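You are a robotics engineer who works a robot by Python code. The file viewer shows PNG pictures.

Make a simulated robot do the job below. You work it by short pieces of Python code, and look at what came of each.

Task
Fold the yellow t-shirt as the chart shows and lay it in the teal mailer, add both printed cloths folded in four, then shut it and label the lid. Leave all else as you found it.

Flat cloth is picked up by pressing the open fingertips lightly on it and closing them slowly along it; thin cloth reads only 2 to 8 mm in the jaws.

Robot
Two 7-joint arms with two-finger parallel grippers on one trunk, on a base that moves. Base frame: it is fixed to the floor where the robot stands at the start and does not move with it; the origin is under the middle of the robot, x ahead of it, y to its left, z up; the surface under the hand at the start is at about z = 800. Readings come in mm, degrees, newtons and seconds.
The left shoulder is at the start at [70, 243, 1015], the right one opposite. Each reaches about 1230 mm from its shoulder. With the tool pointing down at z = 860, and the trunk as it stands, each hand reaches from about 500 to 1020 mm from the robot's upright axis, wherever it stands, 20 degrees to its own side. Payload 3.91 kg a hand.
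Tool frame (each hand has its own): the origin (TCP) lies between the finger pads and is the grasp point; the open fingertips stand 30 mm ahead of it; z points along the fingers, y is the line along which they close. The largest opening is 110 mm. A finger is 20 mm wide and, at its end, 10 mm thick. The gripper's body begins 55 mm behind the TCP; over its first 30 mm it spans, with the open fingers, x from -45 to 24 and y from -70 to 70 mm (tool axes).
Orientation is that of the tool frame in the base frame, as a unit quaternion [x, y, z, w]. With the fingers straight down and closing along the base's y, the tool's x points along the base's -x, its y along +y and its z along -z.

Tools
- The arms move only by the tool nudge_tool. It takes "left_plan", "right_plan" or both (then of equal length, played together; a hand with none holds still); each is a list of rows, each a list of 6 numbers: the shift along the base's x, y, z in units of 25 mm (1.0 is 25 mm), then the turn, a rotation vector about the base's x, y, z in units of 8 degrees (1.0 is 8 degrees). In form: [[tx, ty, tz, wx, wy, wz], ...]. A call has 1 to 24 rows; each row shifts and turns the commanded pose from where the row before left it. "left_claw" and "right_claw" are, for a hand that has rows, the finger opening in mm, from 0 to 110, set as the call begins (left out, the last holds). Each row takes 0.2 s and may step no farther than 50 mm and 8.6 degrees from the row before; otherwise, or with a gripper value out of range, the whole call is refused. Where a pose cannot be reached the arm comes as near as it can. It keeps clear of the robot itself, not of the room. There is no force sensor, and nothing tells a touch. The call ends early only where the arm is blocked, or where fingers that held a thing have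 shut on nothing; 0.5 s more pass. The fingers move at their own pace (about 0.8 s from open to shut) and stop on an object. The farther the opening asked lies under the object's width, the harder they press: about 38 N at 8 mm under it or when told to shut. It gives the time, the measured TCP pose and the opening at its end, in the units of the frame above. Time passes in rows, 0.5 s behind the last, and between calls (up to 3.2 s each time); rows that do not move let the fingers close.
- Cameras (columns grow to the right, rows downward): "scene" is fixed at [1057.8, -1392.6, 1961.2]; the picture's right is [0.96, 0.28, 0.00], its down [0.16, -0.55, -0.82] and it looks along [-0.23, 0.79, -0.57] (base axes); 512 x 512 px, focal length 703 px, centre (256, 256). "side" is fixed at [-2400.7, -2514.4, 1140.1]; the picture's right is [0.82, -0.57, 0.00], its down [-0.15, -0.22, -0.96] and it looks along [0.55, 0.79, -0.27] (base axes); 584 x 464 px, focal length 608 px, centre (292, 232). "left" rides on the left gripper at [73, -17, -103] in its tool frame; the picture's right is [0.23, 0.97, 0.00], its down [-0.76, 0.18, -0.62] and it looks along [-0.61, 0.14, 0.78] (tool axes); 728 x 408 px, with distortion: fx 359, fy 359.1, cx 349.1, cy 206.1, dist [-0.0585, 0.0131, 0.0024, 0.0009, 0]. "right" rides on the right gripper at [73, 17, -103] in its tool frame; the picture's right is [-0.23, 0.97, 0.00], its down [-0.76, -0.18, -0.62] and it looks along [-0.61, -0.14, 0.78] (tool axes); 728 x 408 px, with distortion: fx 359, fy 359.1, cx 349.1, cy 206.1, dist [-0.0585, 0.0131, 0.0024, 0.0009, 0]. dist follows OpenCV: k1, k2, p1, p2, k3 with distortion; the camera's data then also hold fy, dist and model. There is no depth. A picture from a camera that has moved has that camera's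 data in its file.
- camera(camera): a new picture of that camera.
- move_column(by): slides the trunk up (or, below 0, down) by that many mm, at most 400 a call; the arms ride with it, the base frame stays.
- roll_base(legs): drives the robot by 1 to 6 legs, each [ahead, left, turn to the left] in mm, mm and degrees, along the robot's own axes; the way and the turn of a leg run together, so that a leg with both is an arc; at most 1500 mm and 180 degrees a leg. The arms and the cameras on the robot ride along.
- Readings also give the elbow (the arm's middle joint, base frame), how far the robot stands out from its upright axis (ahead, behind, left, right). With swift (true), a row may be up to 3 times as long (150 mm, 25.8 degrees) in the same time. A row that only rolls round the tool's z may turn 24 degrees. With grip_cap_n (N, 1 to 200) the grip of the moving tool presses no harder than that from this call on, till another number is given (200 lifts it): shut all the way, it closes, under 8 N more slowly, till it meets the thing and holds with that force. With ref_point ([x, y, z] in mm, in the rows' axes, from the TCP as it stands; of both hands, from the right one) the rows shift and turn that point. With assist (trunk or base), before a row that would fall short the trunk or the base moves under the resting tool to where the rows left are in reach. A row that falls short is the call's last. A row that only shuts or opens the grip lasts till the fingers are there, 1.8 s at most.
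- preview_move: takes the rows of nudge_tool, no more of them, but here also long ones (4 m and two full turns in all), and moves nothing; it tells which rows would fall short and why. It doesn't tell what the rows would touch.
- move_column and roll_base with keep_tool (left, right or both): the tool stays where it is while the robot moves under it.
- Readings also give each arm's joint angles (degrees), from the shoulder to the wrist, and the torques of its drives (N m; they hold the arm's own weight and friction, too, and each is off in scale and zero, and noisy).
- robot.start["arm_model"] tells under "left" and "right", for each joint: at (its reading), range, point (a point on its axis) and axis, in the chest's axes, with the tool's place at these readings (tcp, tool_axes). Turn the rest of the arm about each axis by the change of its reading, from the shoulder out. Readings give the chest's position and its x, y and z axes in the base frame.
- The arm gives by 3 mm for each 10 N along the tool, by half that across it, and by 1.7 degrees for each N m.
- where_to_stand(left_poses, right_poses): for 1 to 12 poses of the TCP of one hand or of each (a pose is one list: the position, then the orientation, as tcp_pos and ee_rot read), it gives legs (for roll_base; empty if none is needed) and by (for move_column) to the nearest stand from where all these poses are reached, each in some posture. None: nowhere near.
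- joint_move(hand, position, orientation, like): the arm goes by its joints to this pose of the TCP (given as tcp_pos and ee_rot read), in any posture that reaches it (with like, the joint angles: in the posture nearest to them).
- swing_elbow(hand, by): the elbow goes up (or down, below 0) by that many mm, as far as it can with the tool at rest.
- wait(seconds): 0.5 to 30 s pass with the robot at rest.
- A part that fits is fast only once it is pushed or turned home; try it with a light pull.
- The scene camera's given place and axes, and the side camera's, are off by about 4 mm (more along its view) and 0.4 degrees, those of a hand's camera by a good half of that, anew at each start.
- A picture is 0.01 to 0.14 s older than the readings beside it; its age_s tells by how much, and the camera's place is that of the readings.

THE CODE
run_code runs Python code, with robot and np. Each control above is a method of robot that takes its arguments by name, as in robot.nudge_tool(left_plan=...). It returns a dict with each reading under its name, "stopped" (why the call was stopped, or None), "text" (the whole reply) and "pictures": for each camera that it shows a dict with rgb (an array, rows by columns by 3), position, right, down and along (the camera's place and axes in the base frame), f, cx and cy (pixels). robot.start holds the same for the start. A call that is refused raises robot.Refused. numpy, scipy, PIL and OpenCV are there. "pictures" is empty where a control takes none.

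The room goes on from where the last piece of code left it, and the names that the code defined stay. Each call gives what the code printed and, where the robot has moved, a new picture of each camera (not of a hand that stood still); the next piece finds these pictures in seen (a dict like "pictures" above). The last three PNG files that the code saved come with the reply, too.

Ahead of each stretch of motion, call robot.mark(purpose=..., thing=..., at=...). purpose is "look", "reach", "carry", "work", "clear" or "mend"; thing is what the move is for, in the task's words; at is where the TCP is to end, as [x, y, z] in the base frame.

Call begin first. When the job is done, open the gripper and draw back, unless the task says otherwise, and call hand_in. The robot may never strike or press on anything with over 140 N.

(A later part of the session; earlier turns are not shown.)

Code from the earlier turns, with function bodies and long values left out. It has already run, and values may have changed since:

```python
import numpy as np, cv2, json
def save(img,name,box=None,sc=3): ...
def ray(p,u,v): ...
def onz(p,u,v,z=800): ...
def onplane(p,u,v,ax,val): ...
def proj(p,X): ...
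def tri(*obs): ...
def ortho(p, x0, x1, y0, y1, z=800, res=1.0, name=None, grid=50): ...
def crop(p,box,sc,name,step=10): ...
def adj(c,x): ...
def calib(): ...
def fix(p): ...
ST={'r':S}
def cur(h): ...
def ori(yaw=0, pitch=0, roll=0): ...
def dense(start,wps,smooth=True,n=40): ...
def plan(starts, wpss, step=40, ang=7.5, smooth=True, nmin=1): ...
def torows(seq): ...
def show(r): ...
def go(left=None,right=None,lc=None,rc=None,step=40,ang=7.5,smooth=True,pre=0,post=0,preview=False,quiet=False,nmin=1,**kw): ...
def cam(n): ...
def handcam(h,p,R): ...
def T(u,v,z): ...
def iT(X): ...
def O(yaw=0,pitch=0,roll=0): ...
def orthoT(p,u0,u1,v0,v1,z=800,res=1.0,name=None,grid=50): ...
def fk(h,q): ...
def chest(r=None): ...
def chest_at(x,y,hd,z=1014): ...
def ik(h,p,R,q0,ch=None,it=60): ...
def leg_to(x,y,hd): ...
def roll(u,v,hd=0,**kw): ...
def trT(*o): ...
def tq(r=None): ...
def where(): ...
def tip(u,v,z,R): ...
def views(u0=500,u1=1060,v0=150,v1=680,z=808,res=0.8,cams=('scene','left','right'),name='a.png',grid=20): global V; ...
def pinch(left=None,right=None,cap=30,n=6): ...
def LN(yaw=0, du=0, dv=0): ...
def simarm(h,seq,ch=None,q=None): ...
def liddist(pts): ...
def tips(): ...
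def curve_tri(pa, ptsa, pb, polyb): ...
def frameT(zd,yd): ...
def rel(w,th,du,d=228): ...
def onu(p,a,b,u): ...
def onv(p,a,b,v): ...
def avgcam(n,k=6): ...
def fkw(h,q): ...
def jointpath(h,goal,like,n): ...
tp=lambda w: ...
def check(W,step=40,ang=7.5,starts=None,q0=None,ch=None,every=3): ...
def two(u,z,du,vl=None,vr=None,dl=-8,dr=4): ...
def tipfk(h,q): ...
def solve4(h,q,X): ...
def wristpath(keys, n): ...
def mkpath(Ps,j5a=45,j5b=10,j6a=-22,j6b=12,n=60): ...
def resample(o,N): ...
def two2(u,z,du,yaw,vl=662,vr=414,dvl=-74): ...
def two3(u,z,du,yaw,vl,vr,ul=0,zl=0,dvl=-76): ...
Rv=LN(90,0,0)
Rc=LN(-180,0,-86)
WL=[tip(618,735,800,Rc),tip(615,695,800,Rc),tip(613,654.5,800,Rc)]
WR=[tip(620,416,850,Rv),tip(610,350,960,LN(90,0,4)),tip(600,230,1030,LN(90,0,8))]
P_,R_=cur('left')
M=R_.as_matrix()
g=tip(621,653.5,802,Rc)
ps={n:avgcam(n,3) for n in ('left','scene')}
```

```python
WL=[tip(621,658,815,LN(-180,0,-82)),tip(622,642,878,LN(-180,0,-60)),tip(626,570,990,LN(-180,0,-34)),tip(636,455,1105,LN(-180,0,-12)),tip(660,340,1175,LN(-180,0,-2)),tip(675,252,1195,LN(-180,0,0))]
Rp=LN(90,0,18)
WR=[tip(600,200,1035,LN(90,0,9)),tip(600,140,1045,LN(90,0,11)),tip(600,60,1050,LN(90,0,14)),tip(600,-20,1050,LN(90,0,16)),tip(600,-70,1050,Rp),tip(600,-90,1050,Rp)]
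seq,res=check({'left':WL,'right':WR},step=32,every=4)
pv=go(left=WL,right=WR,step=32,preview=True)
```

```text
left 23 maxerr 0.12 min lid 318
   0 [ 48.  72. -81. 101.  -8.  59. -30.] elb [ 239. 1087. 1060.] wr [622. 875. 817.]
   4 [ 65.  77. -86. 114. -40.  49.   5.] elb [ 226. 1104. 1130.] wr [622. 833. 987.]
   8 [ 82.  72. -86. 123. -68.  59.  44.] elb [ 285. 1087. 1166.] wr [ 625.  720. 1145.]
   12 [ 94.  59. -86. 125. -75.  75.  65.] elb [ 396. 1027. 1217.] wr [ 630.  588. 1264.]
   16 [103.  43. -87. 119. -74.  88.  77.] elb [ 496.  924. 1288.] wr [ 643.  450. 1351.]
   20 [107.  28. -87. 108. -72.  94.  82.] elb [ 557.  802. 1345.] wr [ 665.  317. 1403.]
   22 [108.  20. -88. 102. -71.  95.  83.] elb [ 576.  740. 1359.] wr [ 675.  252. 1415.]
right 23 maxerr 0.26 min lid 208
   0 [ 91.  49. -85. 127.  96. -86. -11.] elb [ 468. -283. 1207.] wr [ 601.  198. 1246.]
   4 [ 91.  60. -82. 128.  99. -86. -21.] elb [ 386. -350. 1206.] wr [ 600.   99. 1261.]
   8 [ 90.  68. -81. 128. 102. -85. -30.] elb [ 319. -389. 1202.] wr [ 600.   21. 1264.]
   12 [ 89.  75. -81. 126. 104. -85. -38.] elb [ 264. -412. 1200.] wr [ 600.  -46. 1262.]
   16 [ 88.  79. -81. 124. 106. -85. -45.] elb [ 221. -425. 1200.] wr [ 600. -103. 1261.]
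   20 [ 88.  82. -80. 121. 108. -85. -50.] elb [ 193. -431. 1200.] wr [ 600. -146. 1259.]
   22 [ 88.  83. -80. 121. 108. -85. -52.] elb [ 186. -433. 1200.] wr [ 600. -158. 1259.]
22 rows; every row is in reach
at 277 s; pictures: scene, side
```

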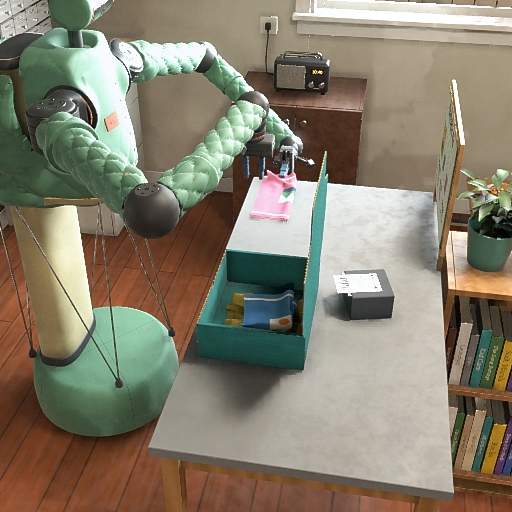

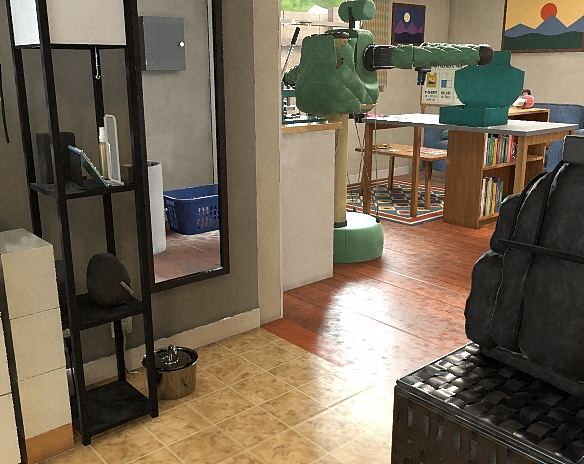

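```python
robot.mark(purpose='carry',thing='pink cloth',at=list(map(float,WL[-1][0])))
go(left=WL,right=WR,step=32); tips()
for _ in range(6): cam('side')
ps={n:avgcam(n,3) for n in ('left','right','scene')}
crop(ps['scene'],(240,70,350,230),6,'b.png')
```

```text
22 rows
left [646.2, 317.1, 1225.0] [0.999, 0.049, 0.002, 0.002] w 2.4 J [108.5, 21.4, -86.6, 103.6, -71.4, 95.0, 83.3] elb [494.0, 799.0, 1360.0]
right [607.2, -39.5, 1078.4] [0.734, -0.661, -0.114, -0.106] w 29.6 J [87.8, 83.6, -79.0, 122.2, 107.8, -85.9, -50.8] elb [225.0, -416.0, 1198.0]
t 282.8 stopped None base [-22.7, 338.5, 5.7] chest [-10.7, 334.7, 1193.3]
left tip [ 675.5  248.9 1195. ] w 2.4 tq [54.91, 0.27, 24.76, -5.05, -0.14, 0.01, -0.24]
right tip [ 600.1  -92.5 1049.9] w 29.6 tq [23.19, 2.96, 17.62, 0.74, -0.02, -0.08, 0.04]
b.png box (240, 70, 350, 230) scale 6
at 283 s; pictures: scene, right, left, side, b.png
```

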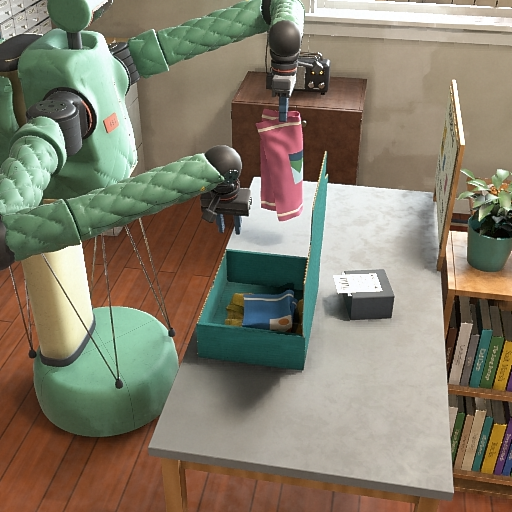

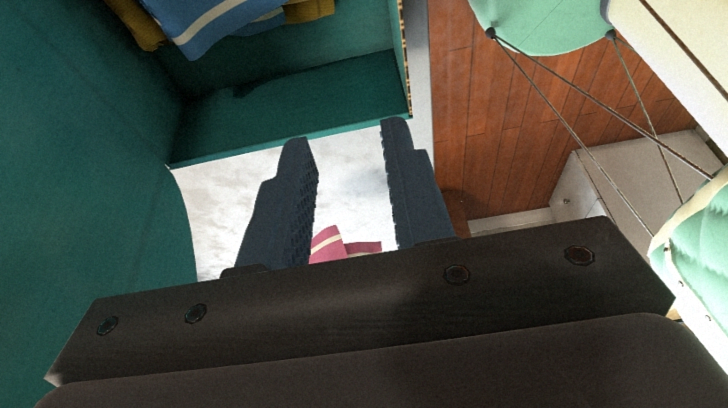

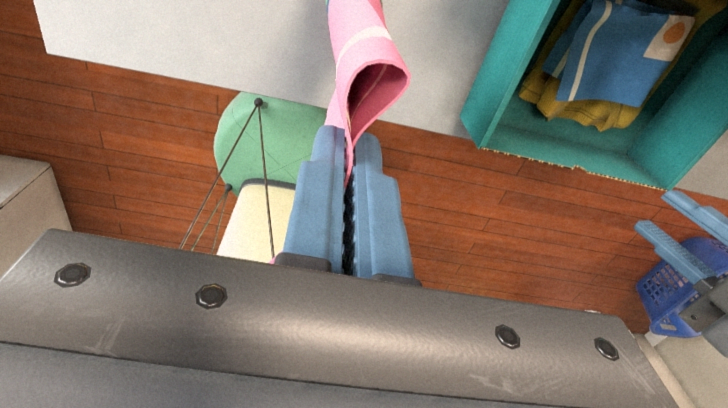

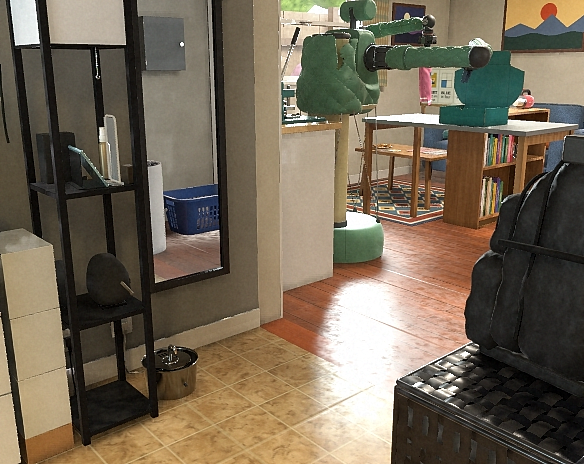

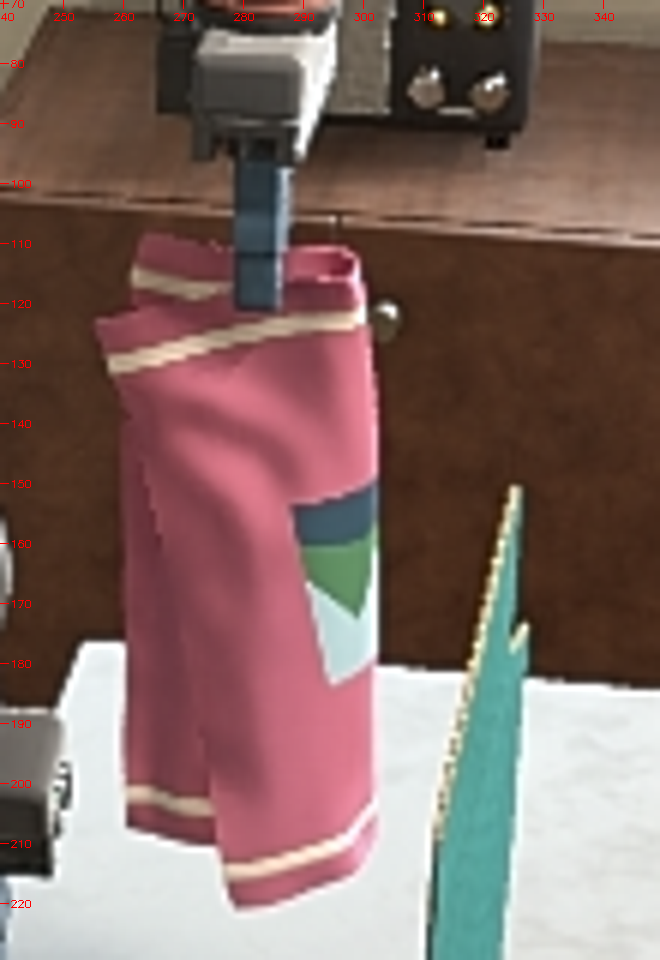

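```python
ps={n:avgcam(n,5) for n in ('left','right','scene','side')}
crop(ps['right'],(290,205,400,275),9,'a.png'); crop(ps['side'],(405,55,445,115),15,'c.png'); crop(ps['scene'],(245,100,315,230),8,'b.png')
```

```text
a.png box (290, 205, 400, 275) scale 9
c.png box (405, 55, 445, 115) scale 15
b.png box (245, 100, 315, 230) scale 8
at 286 s; pictures: a.png, c.png, b.png
```

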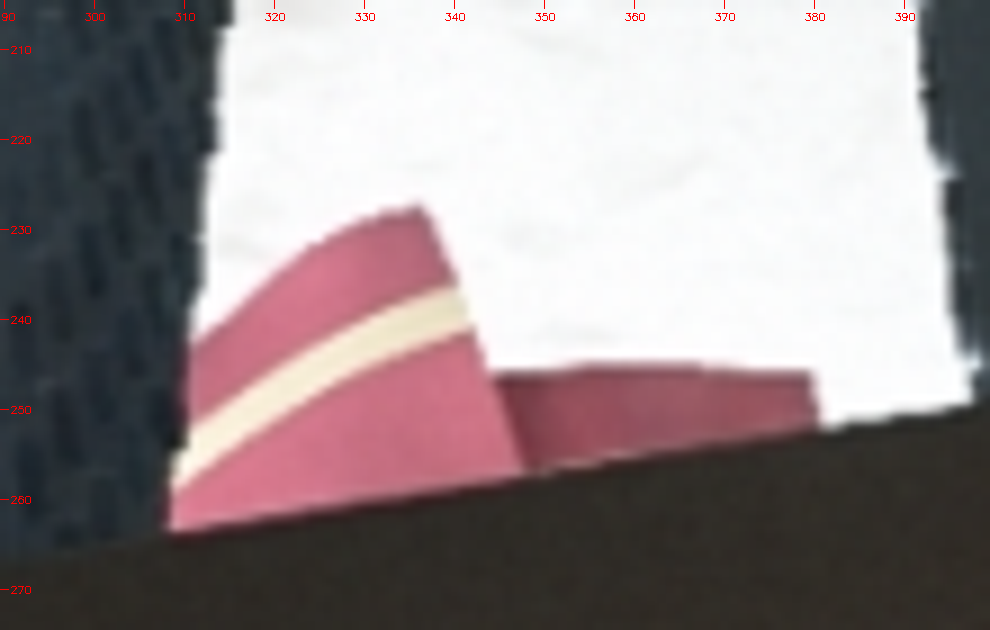

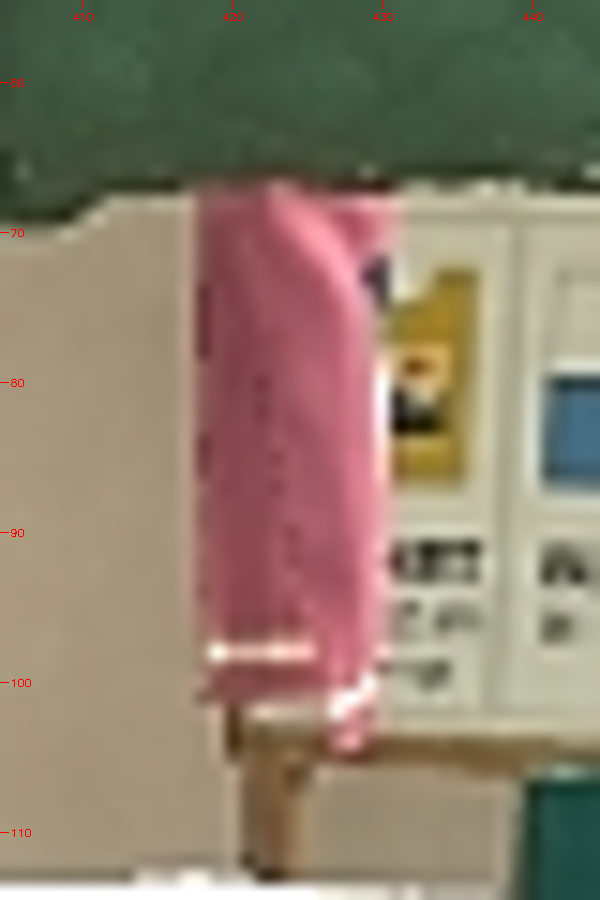

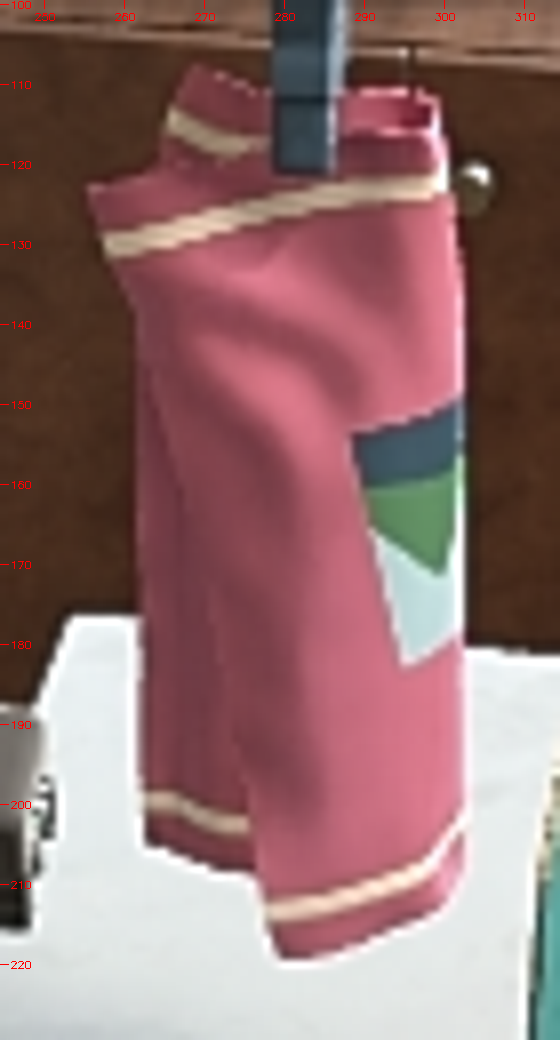

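```python
print('front bottom',trT((ps['right'],336.3,227.3),(ps['scene'],279.2,219.3)),trT((ps['side'],427,104.3),(ps['scene'],279.2,219.3)))
print('back bottom',trT((ps['right'],379.5,246),(ps['scene'],262.8,205)),trT((ps['side'],417.7,101.2),(ps['scene'],262.8,205)))
for n,a in (('C',(255.3,122.5)),('D',(268.5,107.5)),('foldtop',(299,112)),('foldbot',(302.5,208))):
    print(n,[onv(ps['scene'],*a,v).round(0) for v in (225,250,275)])
```

```text
front bottom (array([676. , 213.3, 901.3]), [1.3, 1.3]) (array([672.4, 242.7, 882.6]), [1.8, 1.8])
back bottom (array([622.7, 246.3, 923.5]), [1.6, 1.6]) (array([617.7, 277.7, 903.7]), [2.6, 2.6])
C [array([ 603.,  225., 1190.]), array([ 599.,  250., 1179.]), array([ 594.,  275., 1167.])]
D [array([ 638.,  225., 1235.]), array([ 634.,  250., 1224.]), array([ 630.,  275., 1214.])]
foldtop [array([ 719.,  225., 1229.]), array([ 716.,  250., 1218.]), array([ 713.,  275., 1208.])]
foldbot [array([740., 225., 941.]), array([738., 250., 926.]), array([735., 275., 911.])]
at 286 s; pictures: none, as the robot has not moved
```

```python
pl=ps['left'];sd=ps['side'];sc=ps['scene']
print('left cam floor',[iT(onz(pl,*a,0)).round(0) for a in ((640,300),(660,335),(650,345),(727,250),(620,310))])
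print('side floor',[ (a,iT(onz(sd,*a,0)).round(0)) for a in ((283,291),(334,279),(281,318),(260,327),(150,372),(400,385),(465,350),(583,260),(510,238),(445,225))])
print('table right edge',[iT(onz(sc,*a,801)).round(1) for a in ((150,449),(300,471),(452,493))])
print('box right',[iT(onz(sc,*a,801)).round(1) for a in ((198,356),(303,369))])
orthoT(sd,-1200,1400,-2200,900,0,3.0,'a.png',200)
```

```text
left cam floor [array([ -617., -1933.,     0.]), array([ -936., -2386.,     0.]), array([-1064., -2413.,     0.]), array([ -123., -2109.,     0.]), array([ -734., -1875.,     0.])]
side floor [((283, 291), array([-746.,   20.,    0.])), ((334, 279), array([-417.,  -23.,    0.])), ((281, 318), array([-976., -240.,    0.])), ((260, 327), array([-1112.,  -255.,     0.])), ((150, 372), array([-1685.,  -306.,     0.])), ((400, 385), array([-1036.,  -995.,     0.])), ((465, 350), array([-611., -987.,    0.])), ((583, 260), array([ 952., -762.,    0.])), ((510, 238), array([1056., -221.,    0.])), ((445, 225), array([1011.,  272.,    0.]))]
table right edge [array([ 527.1, -571.3,  801. ]), array([ 840.7, -570. ,  801. ]), array([1139.7, -568.1,  801. ])]
box right [array([ 556.1, -279. ,  801. ]), array([ 810.3, -277.2,  801. ])]
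at 286 s; pictures: a.png
```

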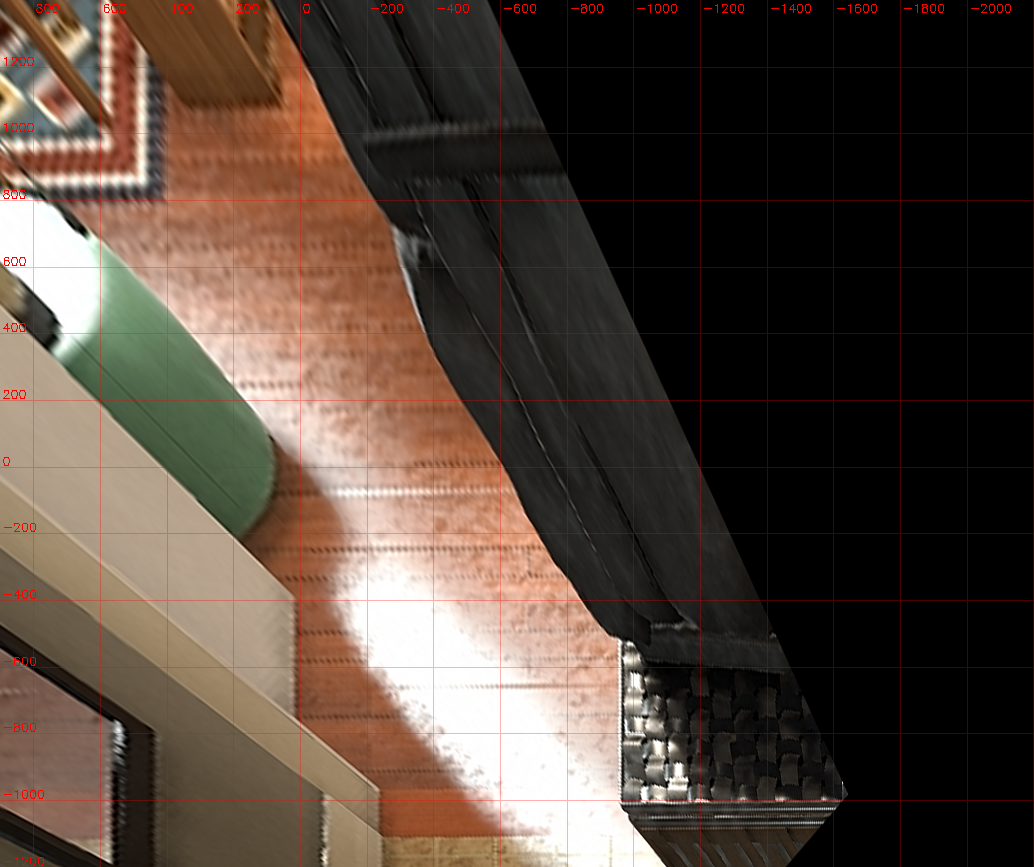

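```python
c0,M0=chest()
def chest_at(v,u=12,dz=0):
    b=ST['r']['robot x, y, heading'];d=T(u,v,0)-np.array([b[0],b[1],0]);c,M=chest();return (c+d+np.array([0,0,dz]),M)
qL=np.array(ST['r']['left_joint angles']);qR=np.array(ST['r']['right_joint angles'])
for bv in (-260,-320):
    ch=chest_at(bv);print('base',bv)
    st={'left':tip(675,249+bv-339,1230,LN(-180,0,0))}
    check({'left':[tip(675,-615,1230,LN(-180,0,0)),tip(675,-590,1035,LN(-180,0,0)),tip(675,-357,890,LN(-180,0,-30))]},starts=st,ch=ch,q0={'left':qL},every=7)
    for yaw in (0,180):
        g=tip(685,-650,940,LN(yaw,0,140))
        q,e,pts=ik('right',*g,[55,75,-80,100,40,70,-138 if yaw==0 else 42],ch,it=300);print('yaw',yaw,q.round(0),round(e,1),'elb',iT(pts[3]).round(0))
        check({'right':[tip(650,-610,770,LN(yaw,0,125)),tip(630,-573,818,LN(yaw,0,86)),tip(680,-574,802,LN(yaw,0,86)),tip(680,-380,1105,LN(yaw,0,12)),tip(680,-215,1195,LN(yaw,0,0)),tip(680,-35,965,LN(yaw,0,0)),tip(680,-165,885,LN(yaw,0,22))]},starts={'right':g},ch=ch,q0={'right':q},every=7)
```

```text
base -260
left 26 maxerr 0.14 min lid 128
   0 [110.  21. -86. 101. -69.  97.  82.] elb [ 571.  134. 1375.] wr [ 675. -350. 1450.]
   7 [111.  -6. -87.  76. -70.  96.  83.] elb [ 583. -112. 1386.] wr [ 675. -600. 1450.]
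   14 [103.  -5. -93.  83. -77.  87.  86.] elb [ 608. -102. 1311.] wr [ 675. -598. 1295.]
   21 [ 91.  14. -97. 101. -89.  66.  88.] elb [ 618.   70. 1202.] wr [ 675. -424. 1142.]
   25 [ 84.  32. -96. 112. -92.  54.  78.] elb [ 558.  236. 1145.] wr [ 675. -247. 1081.]
yaw 0 [   8.   27.    3.   90.  -14.   84. -172.] 0.0 elb [ 188. -754.  722.]
right 47 maxerr 0.16 min lid 123
   0 [   8.   27.    3.   90.  -14.   84. -172.] elb [ 188. -754.  722.] wr [ 685. -791.  771.]
   7 [   4.   19.   11.   86.  -47.   99. -172.] elb [ 155. -685.  686.] wr [ 643. -798.  683.]
   14 [   8.   29.    3.   96.  -68.   92. -165.] elb [ 190. -771.  732.] wr [ 680. -790.  830.]
   21 [  31.   39.  -16.  117.  -92.   99. -130.] elb [ 336. -840.  847.] wr [ 680. -619. 1135.]
   28 [  76.   30.  -53.  113.  -88.  115. -101.] elb [ 557. -755. 1099.] wr [ 680. -351. 1367.]
   35 [ 87.  13. -68. 100. -89. 112. -93.] elb [ 619. -594. 1180.] wr [ 680. -132. 1364.]
   42 [  76.    8.  -77.   97. -103.   97.  -94.] elb [ 610. -545. 1068.] wr [ 680.  -59. 1164.]
   46 [  65.   27.  -72.  110. -105.   81. -102.] elb [ 540. -718.  990.] wr [ 680. -247. 1089.]
yaw 180 [ 41.  63. -71.  90.  33.  93. -37.] 0.1 elb [ 275. -973.  993.]
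right 47 maxerr 0.12 min lid 123
   0 [ 41.  63. -71.  90.  33.  93. -37.] elb [ 275. -973.  993.] wr [ 685. -791.  771.]
   7 [ 40.  62. -79.  86.  14.  83. -43.] elb [ 274. -966.  976.] wr [ 643. -797.  683.]
   14 [ 54.  68. -84.  96. -10.  59. -25.] elb [ 281. -992. 1054.] wr [ 680. -790.  830.]
   21 [ 91.  65. -98. 117. -63.  54.  40.] elb [ 342. -984. 1191.] wr [ 680. -619. 1135.]
   28 [113.  39. -98. 113. -69.  82.  72.] elb [ 496. -816. 1363.] wr [ 680. -351. 1367.]
   35 [114.  16. -99. 100. -68.  84.  81.] elb [ 571. -620. 1403.] wr [ 680. -132. 1364.]
   42 [ 102.    7. -107.   97.  -79.   69.   87.] elb [ 616. -538. 1294.] wr [ 680.  -59. 1164.]
   46 [  95.   27. -108.  110.  -88.   52.   81.] elb [ 582. -719. 1225.] wr [ 680. -247. 1089.]
base -320
left 23 maxerr 0.16 min lid 128
   0 [110.  21. -86. 101. -69.  97.  82.] elb [ 571.   74. 1375.] wr [ 675. -410. 1450.]
   7 [110.  -1. -86.  82. -70.  96.  84.] elb [ 590. -125. 1386.] wr [ 675. -615. 1448.]
   14 [ 98.   5. -95.  94. -82.  81.  88.] elb [ 621.  -69. 1270.] wr [ 675. -565. 1229.]
   21 [ 85.  34. -96. 113. -92.  57.  78.] elb [ 553.  186. 1153.] wr [ 675. -296. 1094.]
   22 [ 83.  39. -95. 115. -91.  55.  74.] elb [ 526.  227. 1141.] wr [ 675. -247. 1081.]
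yaw 0 [   8.   23.    2.   93.  -18.   81. -172.] 0.0 elb [ 190. -774.  703.]
right 47 maxerr 0.16 min lid 123
   0 [   8.   23.    2.   93.  -18.   81. -172.] elb [ 190. -774.  703.] wr [ 685. -791.  771.]
   7 [   3.   15.   10.   90.  -50.   96. -171.] elb [ 151. -707.  674.] wr [ 643. -798.  683.]
   14 [   8.   25.    1.   99.  -72.   90. -163.] elb [ 193. -796.  714.] wr [ 680. -790.  830.]
   21 [  33.   34.  -19.  118.  -96.  100. -126.] elb [ 363. -855.  828.] wr [ 680. -619. 1135.]
   28 [ 77.  24. -54. 110. -90. 115. -98.] elb [ 581. -762. 1100.] wr [ 680. -351. 1367.]
   35 [ 87.   7. -69.  95. -91. 111. -92.] elb [ 625. -595. 1182.] wr [ 680. -132. 1364.]
   42 [  76.    2.  -78.   91. -104.   97.  -94.] elb [ 612. -546. 1072.] wr [ 680.  -59. 1164.]
   46 [  65.   21.  -73.  106. -107.   82. -100.] elb [ 561. -723.  988.] wr [ 680. -247. 1089.]
yaw 180 [ 41.  60. -71.  93.  32.  88. -40.] 0.0 elb [  290. -1020.   976.]
right 47 maxerr 0.14 min lid 123
   0 [ 41.  60. -71.  93.  32.  88. -40.] elb [  290. -1020.   976.] wr [ 685. -791.  771.]
   7 [ 40.  59. -79.  90.  14.  77. -45.] elb [  287. -1013.   962.] wr [ 643. -797.  683.]
   14 [ 56.  65. -87.  99. -10.  52. -25.] elb [  305. -1040.  1047.] wr [ 680. -790.  830.]
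   21 [ 100.   59. -109.  118.  -62.   46.   44.] elb [  389. -1014.  1233.] wr [ 680. -619. 1135.]
   28 [ 122.   31. -109.  110.  -63.   73.   72.] elb [ 501. -813. 1437.] wr [ 680. -351. 1367.]
   35 [ 121.    8. -108.   95.  -60.   76.   79.] elb [ 553. -606. 1463.] wr [ 680. -132. 1364.]
   42 [ 109.   -2. -114.   91.  -69.   62.   84.] elb [ 599. -515. 1354.] wr [ 680.  -59. 1164.]
   46 [ 104.   17. -118.  106.  -80.   42.   83.] elb [ 600. -692. 1305.] wr [ 680. -247. 1089.]
at 286 s; pictures: none, as the robot has not moved
```

```python
g=tip(675,235,1232,LN(-180,0,0))
robot.mark(purpose='carry',thing='pink cloth',at=list(map(float,tip(675,235-599,1232,LN(-180,0,0))[0])))
go(left=[g],step=25,quiet=True)
roll(12,-260); tips()
```

```text
left [707.5, -296.7, 1262.2] [0.999, 0.045, 0.0, -0.001] w 2.4 J [110.5, 19.5, -85.2, 100.7, -69.2, 97.4, 83.0] elb [558.0, 182.0, 1380.0]
right [665.4, -638.5, 1078.9] [0.732, -0.663, -0.114, -0.106] w 29.6 J [87.8, 83.5, -79.0, 122.3, 107.8, -85.9, -50.6] elb [282.0, -1014.0, 1198.0]
t 291.6 stopped None base [37.6, -261.1, 5.5] chest [49.8, -261.6, 1193.4]
left tip [ 673.3 -367.8 1232.2] w 2.4 tq [54.47, 0.14, 25.36, -5.48, -0.27, 0.12, -0.21]
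right tip [ 596.4 -694.3 1050.4] w 29.6 tq [22.06, 3.77, 17.03, 0.62, 0.1, 0.1, 0.03]
at 292 s; pictures: scene, right, left, side
```

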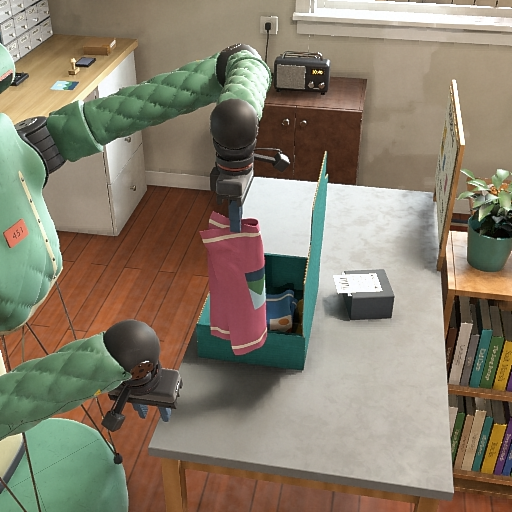

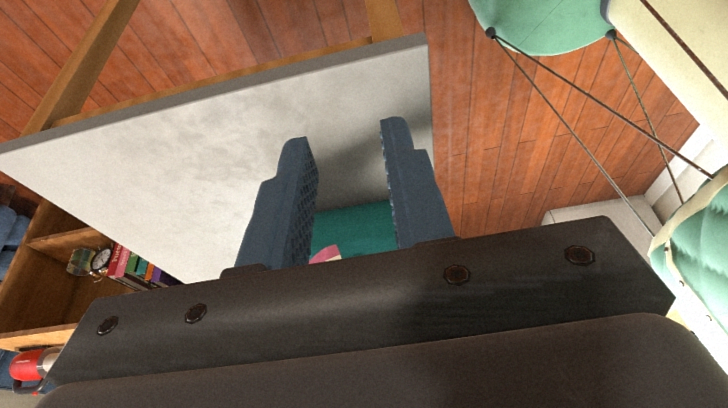

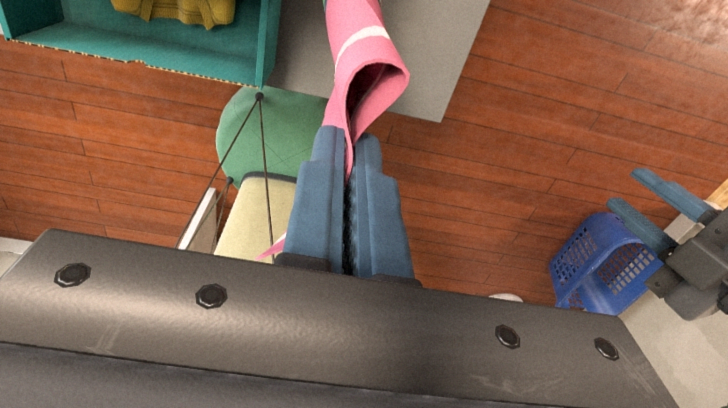

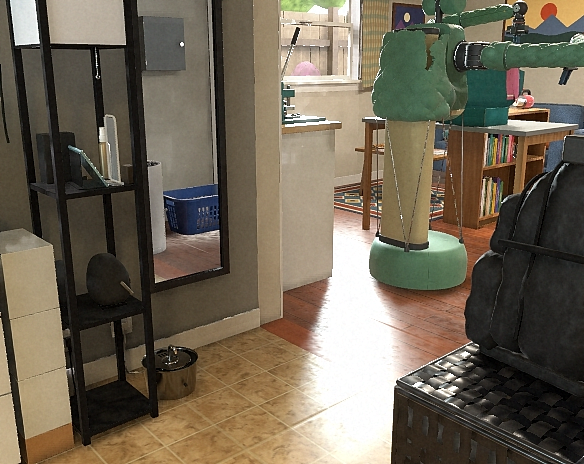

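```python
pr=avgcam('right',3);pl=avgcam('left',3)
print('edge (right cam)',[iT(onz(pr,*a,800)).round(1) for a in ((0,153.5),(200,102),(427,43.5))])
print('edge (left cam)',[iT(onz(pl,*a,800)).round(1) for a in ((441,122),(490,1))])
crop(pr,(330,10,450,80),8,'a.png')
Rb=LN(180,0,138)
gR=tip(683,-705,880,Rb)
q0=np.array(ST['r']['right_joint angles']);q1,e,_=ik('right',*gR,[41,63,-71,90,33,93,-37],it=300);print(q1.round(0),e)
for s in np.linspace(0,1,9):
    t,R,pts=tipfk('right',q0+(q1-q0)*s);print(round(s,2),iT(t).round(0),'wr',iT(pts[5]).round(0),'elb',iT(pts[3]).round(0))
```

```text
edge (right cam) [array([1100.6, -569.7,  800. ]), array([ 794.2, -565.7,  800. ]), array([ 522.3, -569.5,  800. ])]
edge (left cam) [array([ 519.6, -563.4,  800. ]), array([ 710.6, -563.6,  800. ])]
a.png box (330, 10, 450, 80) scale 8
[ 40.  62. -72.  81.  31. 100. -35.] 0.0022957279158081776
0.0 [ 588. -694. 1056.] wr [ 585. -762. 1265.] elb [  176. -1042.  1195.]
0.12 [ 704. -687. 1032.] wr [ 626. -775. 1218.] elb [  201. -1036.  1182.]
0.25 [ 802. -691. 1023.] wr [ 662. -788. 1162.] elb [  224. -1030.  1164.]
0.38 [ 869. -699. 1023.] wr [ 690. -800. 1100.] elb [  243. -1023.  1141.]
0.5 [ 900. -703. 1023.] wr [ 709. -812. 1031.] elb [  259. -1014.  1113.]
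0.62 [ 893. -701. 1014.] wr [ 719. -823.  956.] elb [  270. -1004.  1083.]
0.75 [ 849. -694.  988.] wr [ 719. -834.  878.] elb [ 276. -993. 1049.]
0.88 [ 776. -693.  942.] wr [ 707. -843.  798.] elb [ 277. -981. 1014.]
1.0 [ 683. -705.  880.] wr [ 683. -852.  716.] elb [ 272. -967.  978.]
at 295 s; pictures: a.png
```

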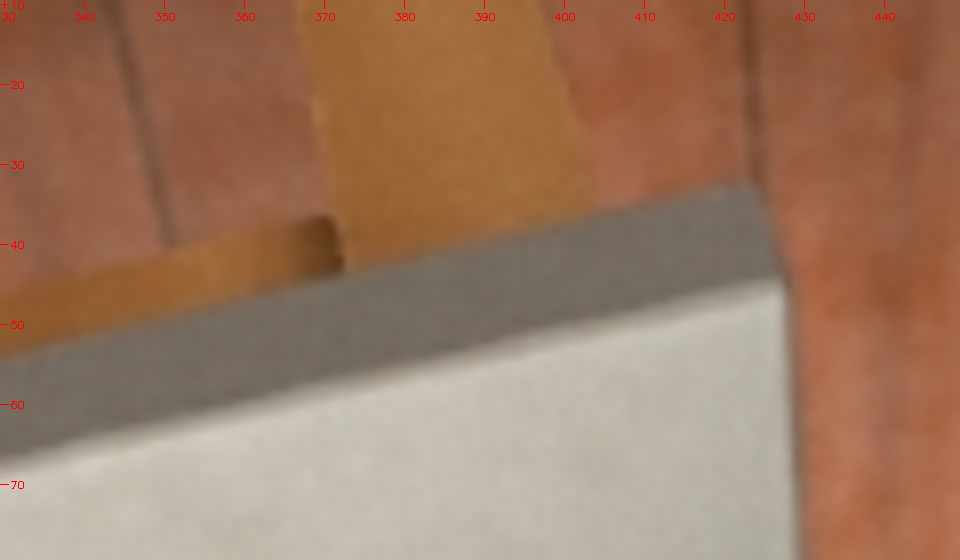

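```python
WR,q1,e=jointpath('right',gR,[41,63,-71,90,33,93,-37],12)
# pull the bulge of the joint path in
t0=cur('right')[0];W2=[]
for i,(p,R) in enumerate(WR):
    s=(i+1)/12;line=t0+(gR[0]-t0)*s;W2.append((line+(p-line)*0.6,R))
WR=W2
Rd=LN(-180,0,0)
WL=[tip(675,-368-(618-368)*(0.5-0.5*np.cos(np.pi*(i+1)/12)),1232,Rd) for i in range(12)]
seq,res=check({'left':WL,'right':WR},step=42,ang=8.2,every=4)
n=len(seq['right'])-1;print(n)
pv=go(left=WL,right=WR,step=42,ang=8.2,preview=True)
if 'every row' in pv['text']:
    robot.mark(purpose='mend',thing='pink cloth',at=list(map(float,gR[0])))
    go(left=WL,right=WR,step=42,ang=8.2,rc=34); tips()
    for _ in range(14): cam('side')
    ps={n:avgcam(n,4) for n in ('left','right','scene')}
    crop(ps['scene'],(160,250,280,470),4,'a.png'); crop(ps['right'],(200,0,520,260),3,'b.png')
```

```text
left 20 maxerr 0.3 min lid 264
   0 [110.  19. -86. 100. -69.  97.  82.] elb [ 576.  117. 1376.] wr [ 673. -368. 1452.]
   4 [110.  17. -86.  98. -70.  97.  83.] elb [ 581.   96. 1379.] wr [ 675. -390. 1452.]
   8 [110.  10. -86.  92. -70.  96.  84.] elb [ 590.   34. 1383.] wr [ 675. -454. 1452.]
   12 [110.   2. -86.  84. -70.  96.  84.] elb [ 591.  -49. 1387.] wr [ 675. -538. 1452.]
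   16 [111.  -5. -86.  76. -70.  96.  83.] elb [ 584. -114. 1386.] wr [ 675. -602. 1452.]
   19 [111.  -7. -86.  74. -70.  96.  83.] elb [ 581. -131. 1386.] wr [ 675. -618. 1452.]
right 20 maxerr 0.15 min lid 455
   0 [ 87.  83. -79. 121. 108. -86. -51.] elb [  184. -1040.  1194.] wr [ 595. -762. 1260.]
   4 [ 81.  84. -82. 120.  93. -48. -47.] elb [  169. -1043.  1183.] wr [ 599. -786. 1182.]
   8 [ 69.  83. -82. 116.  54.  -8. -21.] elb [  178. -1040.  1160.] wr [ 609. -802. 1069.]
   12 [  9.  60. -16. 106.  10.  18.  -5.] elb [ 156. -973.  926.] wr [ 633. -823.  934.]
   16 [  9.  49. -15.  92.   6.  60. -12.] elb [ 170. -907.  838.] wr [ 665. -844.  802.]
   19 [ 11.  44. -18.  81.   4.  92. -10.] elb [ 192. -877.  812.] wr [ 683. -852.  716.]
19
19 rows; every row is in reach
19 rows
left [735.4, -545.9, 1261.6] [0.999, 0.05, 0.0, -0.002] w 2.4 J [111.3, -6.8, -85.9, 75.2, -70.3, 96.4, 84.1] elb [589.0, -63.0, 1390.0]
right [754.5, -651.2, 857.5] [-0.357, -0.016, 0.048, 0.933] w 33.6 J [10.1, 44.0, -16.3, 82.4, 3.3, 91.2, -9.1] elb [272.0, -849.0, 810.0]
t 300.7 stopped None base [37.6, -260.9, 5.5] chest [50.6, -263.6, 1193.6]
left tip [ 675.4 -618.5 1231.6] w 2.4 tq [55.66, 6.14, 24.15, -5.21, -0.23, 0.03, -0.28]
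right tip [ 683.7 -705.3  879.8] w 33.6 tq [24.91, 33.76, 13.32, 12.33, 0.51, -0.13, 0.04]
a.png box (160, 250, 280, 470) scale 4
b.png box (200, 0, 520, 260) scale 3
at 301 s; pictures: scene, right, left, side, a.png, b.png
```

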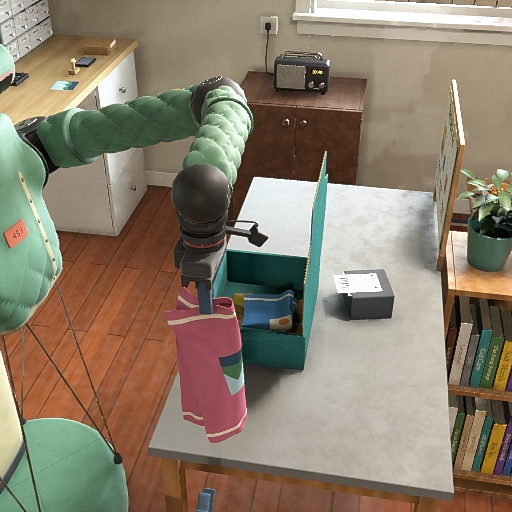

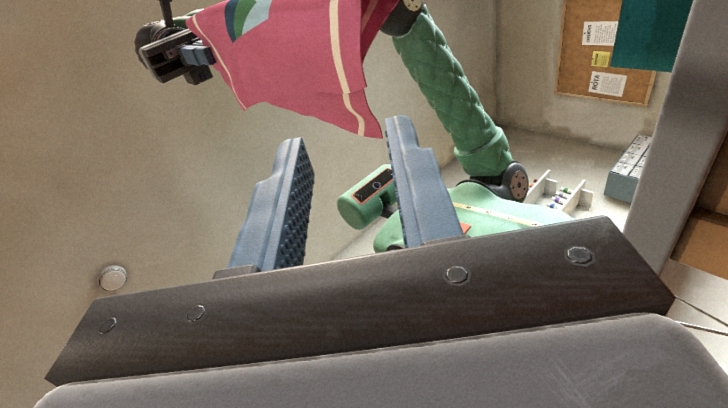

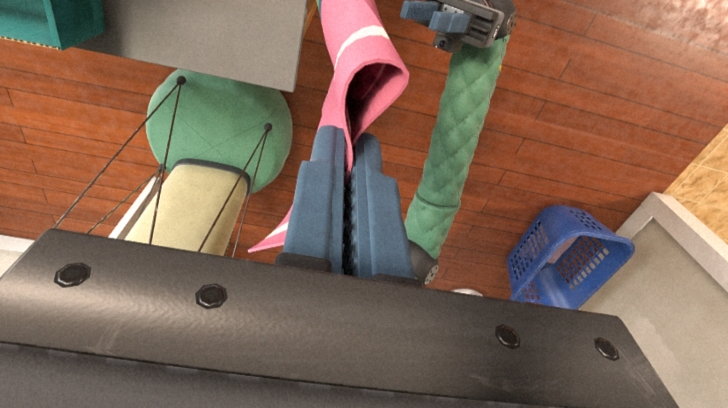

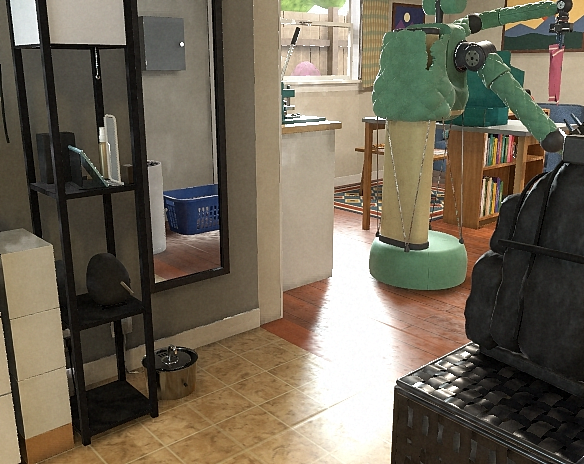

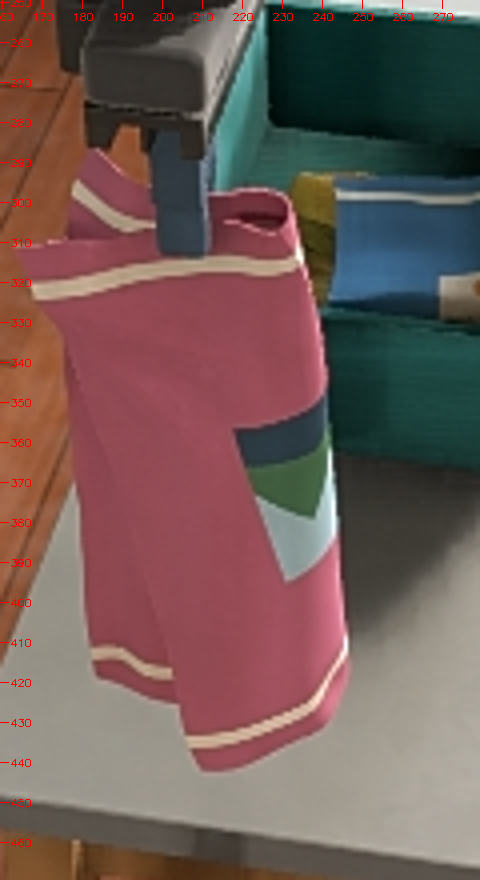

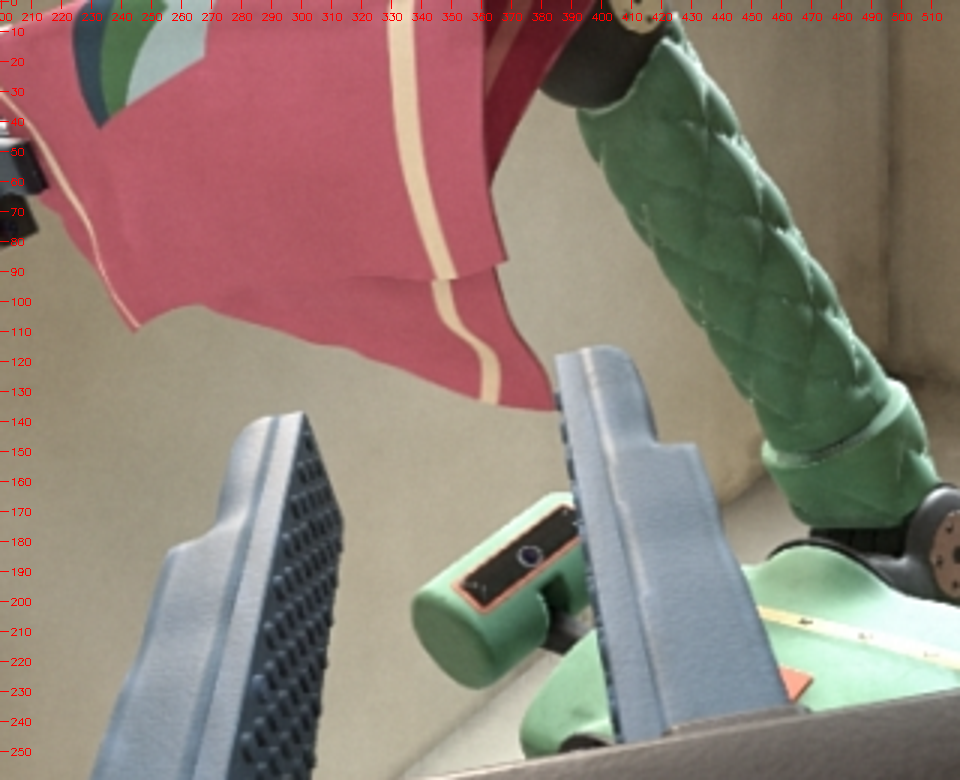

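```python
print('B',trT((ps['right'],369,86),(ps['scene'],209,441.5)))
print('A',trT((ps['right'],386,136.5),(ps['scene'],183,418.5)))
print('B stripe',trT((ps['right'],348,92.5),(ps['scene'],206.5,435)))
curve_tri(ps['right'],[(364,65),(361,40),(361,15)],ps['scene'],[(209,441.5),(215,442.3),(222,440.5),(232,436),(241,431),(246,423)])
curve_tri(ps['right'],[(375,115),(366,90),(368,50),(385,20)],ps['scene'],[(183,418.5),(190,421),(197,424),(204,425.5),(225,426),(240,424)])
```

```text
B (array([ 675.9, -640.2,  935.5]), [2.0, 2.0])
A (array([ 620.5, -614.1,  958.6]), [2.3, 2.3])
B stripe (array([ 671.3, -642.5,  954.6]), [0.9, 0.9])
(364, 65) [ 690.7 -639.1  936.6] [0.0, 0.0]
(361, 40) [ 703.7 -634.1  940.6] [0.0, 0.0]
(361, 15) [ 715.7 -627.2  944.1] [0.1, 0.1]
(375, 115) [ 645.5 -621.6  956.6] [0.0, 0.0]
(366, 90) [ 665.9 -623.9  957.9] [0.3, 0.3]
(368, 50) [ 691.3 -617.4  955.1] [0.0, 0.0]
(385, 20) [ 706.6 -605.6  946.9] [0.0, 0.0]
at 301 s; pictures: none, as the robot has not moved
```

```python
Rb2=LN(180,0,152)
WR=[tip(685,-665,905,LN(180,0,147)),tip(685,-647,927,Rb2),tip(685,-640,953,Rb2)]
robot.mark(purpose='mend',thing='pink cloth',at=list(map(float,WR[-1][0])))
go(right=WR,step=20,rc=26,quiet=True)
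p1=cam('right');crop(p1,(200,0,520,260),3,'a.png')
pinch(right=1,n=4);tips()
p1=cam('right');crop(p1,(200,0,520,260),3,'b.png')
```

```text
a.png box (200, 0, 520, 260) scale 3
pinch None 2.4 1.8
left tip [ 675.3 -618.5 1231.7] w 2.4 tq [56.04, 6.59, 23.82, -5.13, -0.11, 0.1, -0.22]
right tip [ 684.4 -640.1  953.9] w 1.8 tq [25.78, 27.63, 11.86, 13.7, 0.27, -0.04, 0.05]
b.png box (200, 0, 520, 260) scale 3
at 305 s; pictures: scene, right, side, a.png, b.png
```

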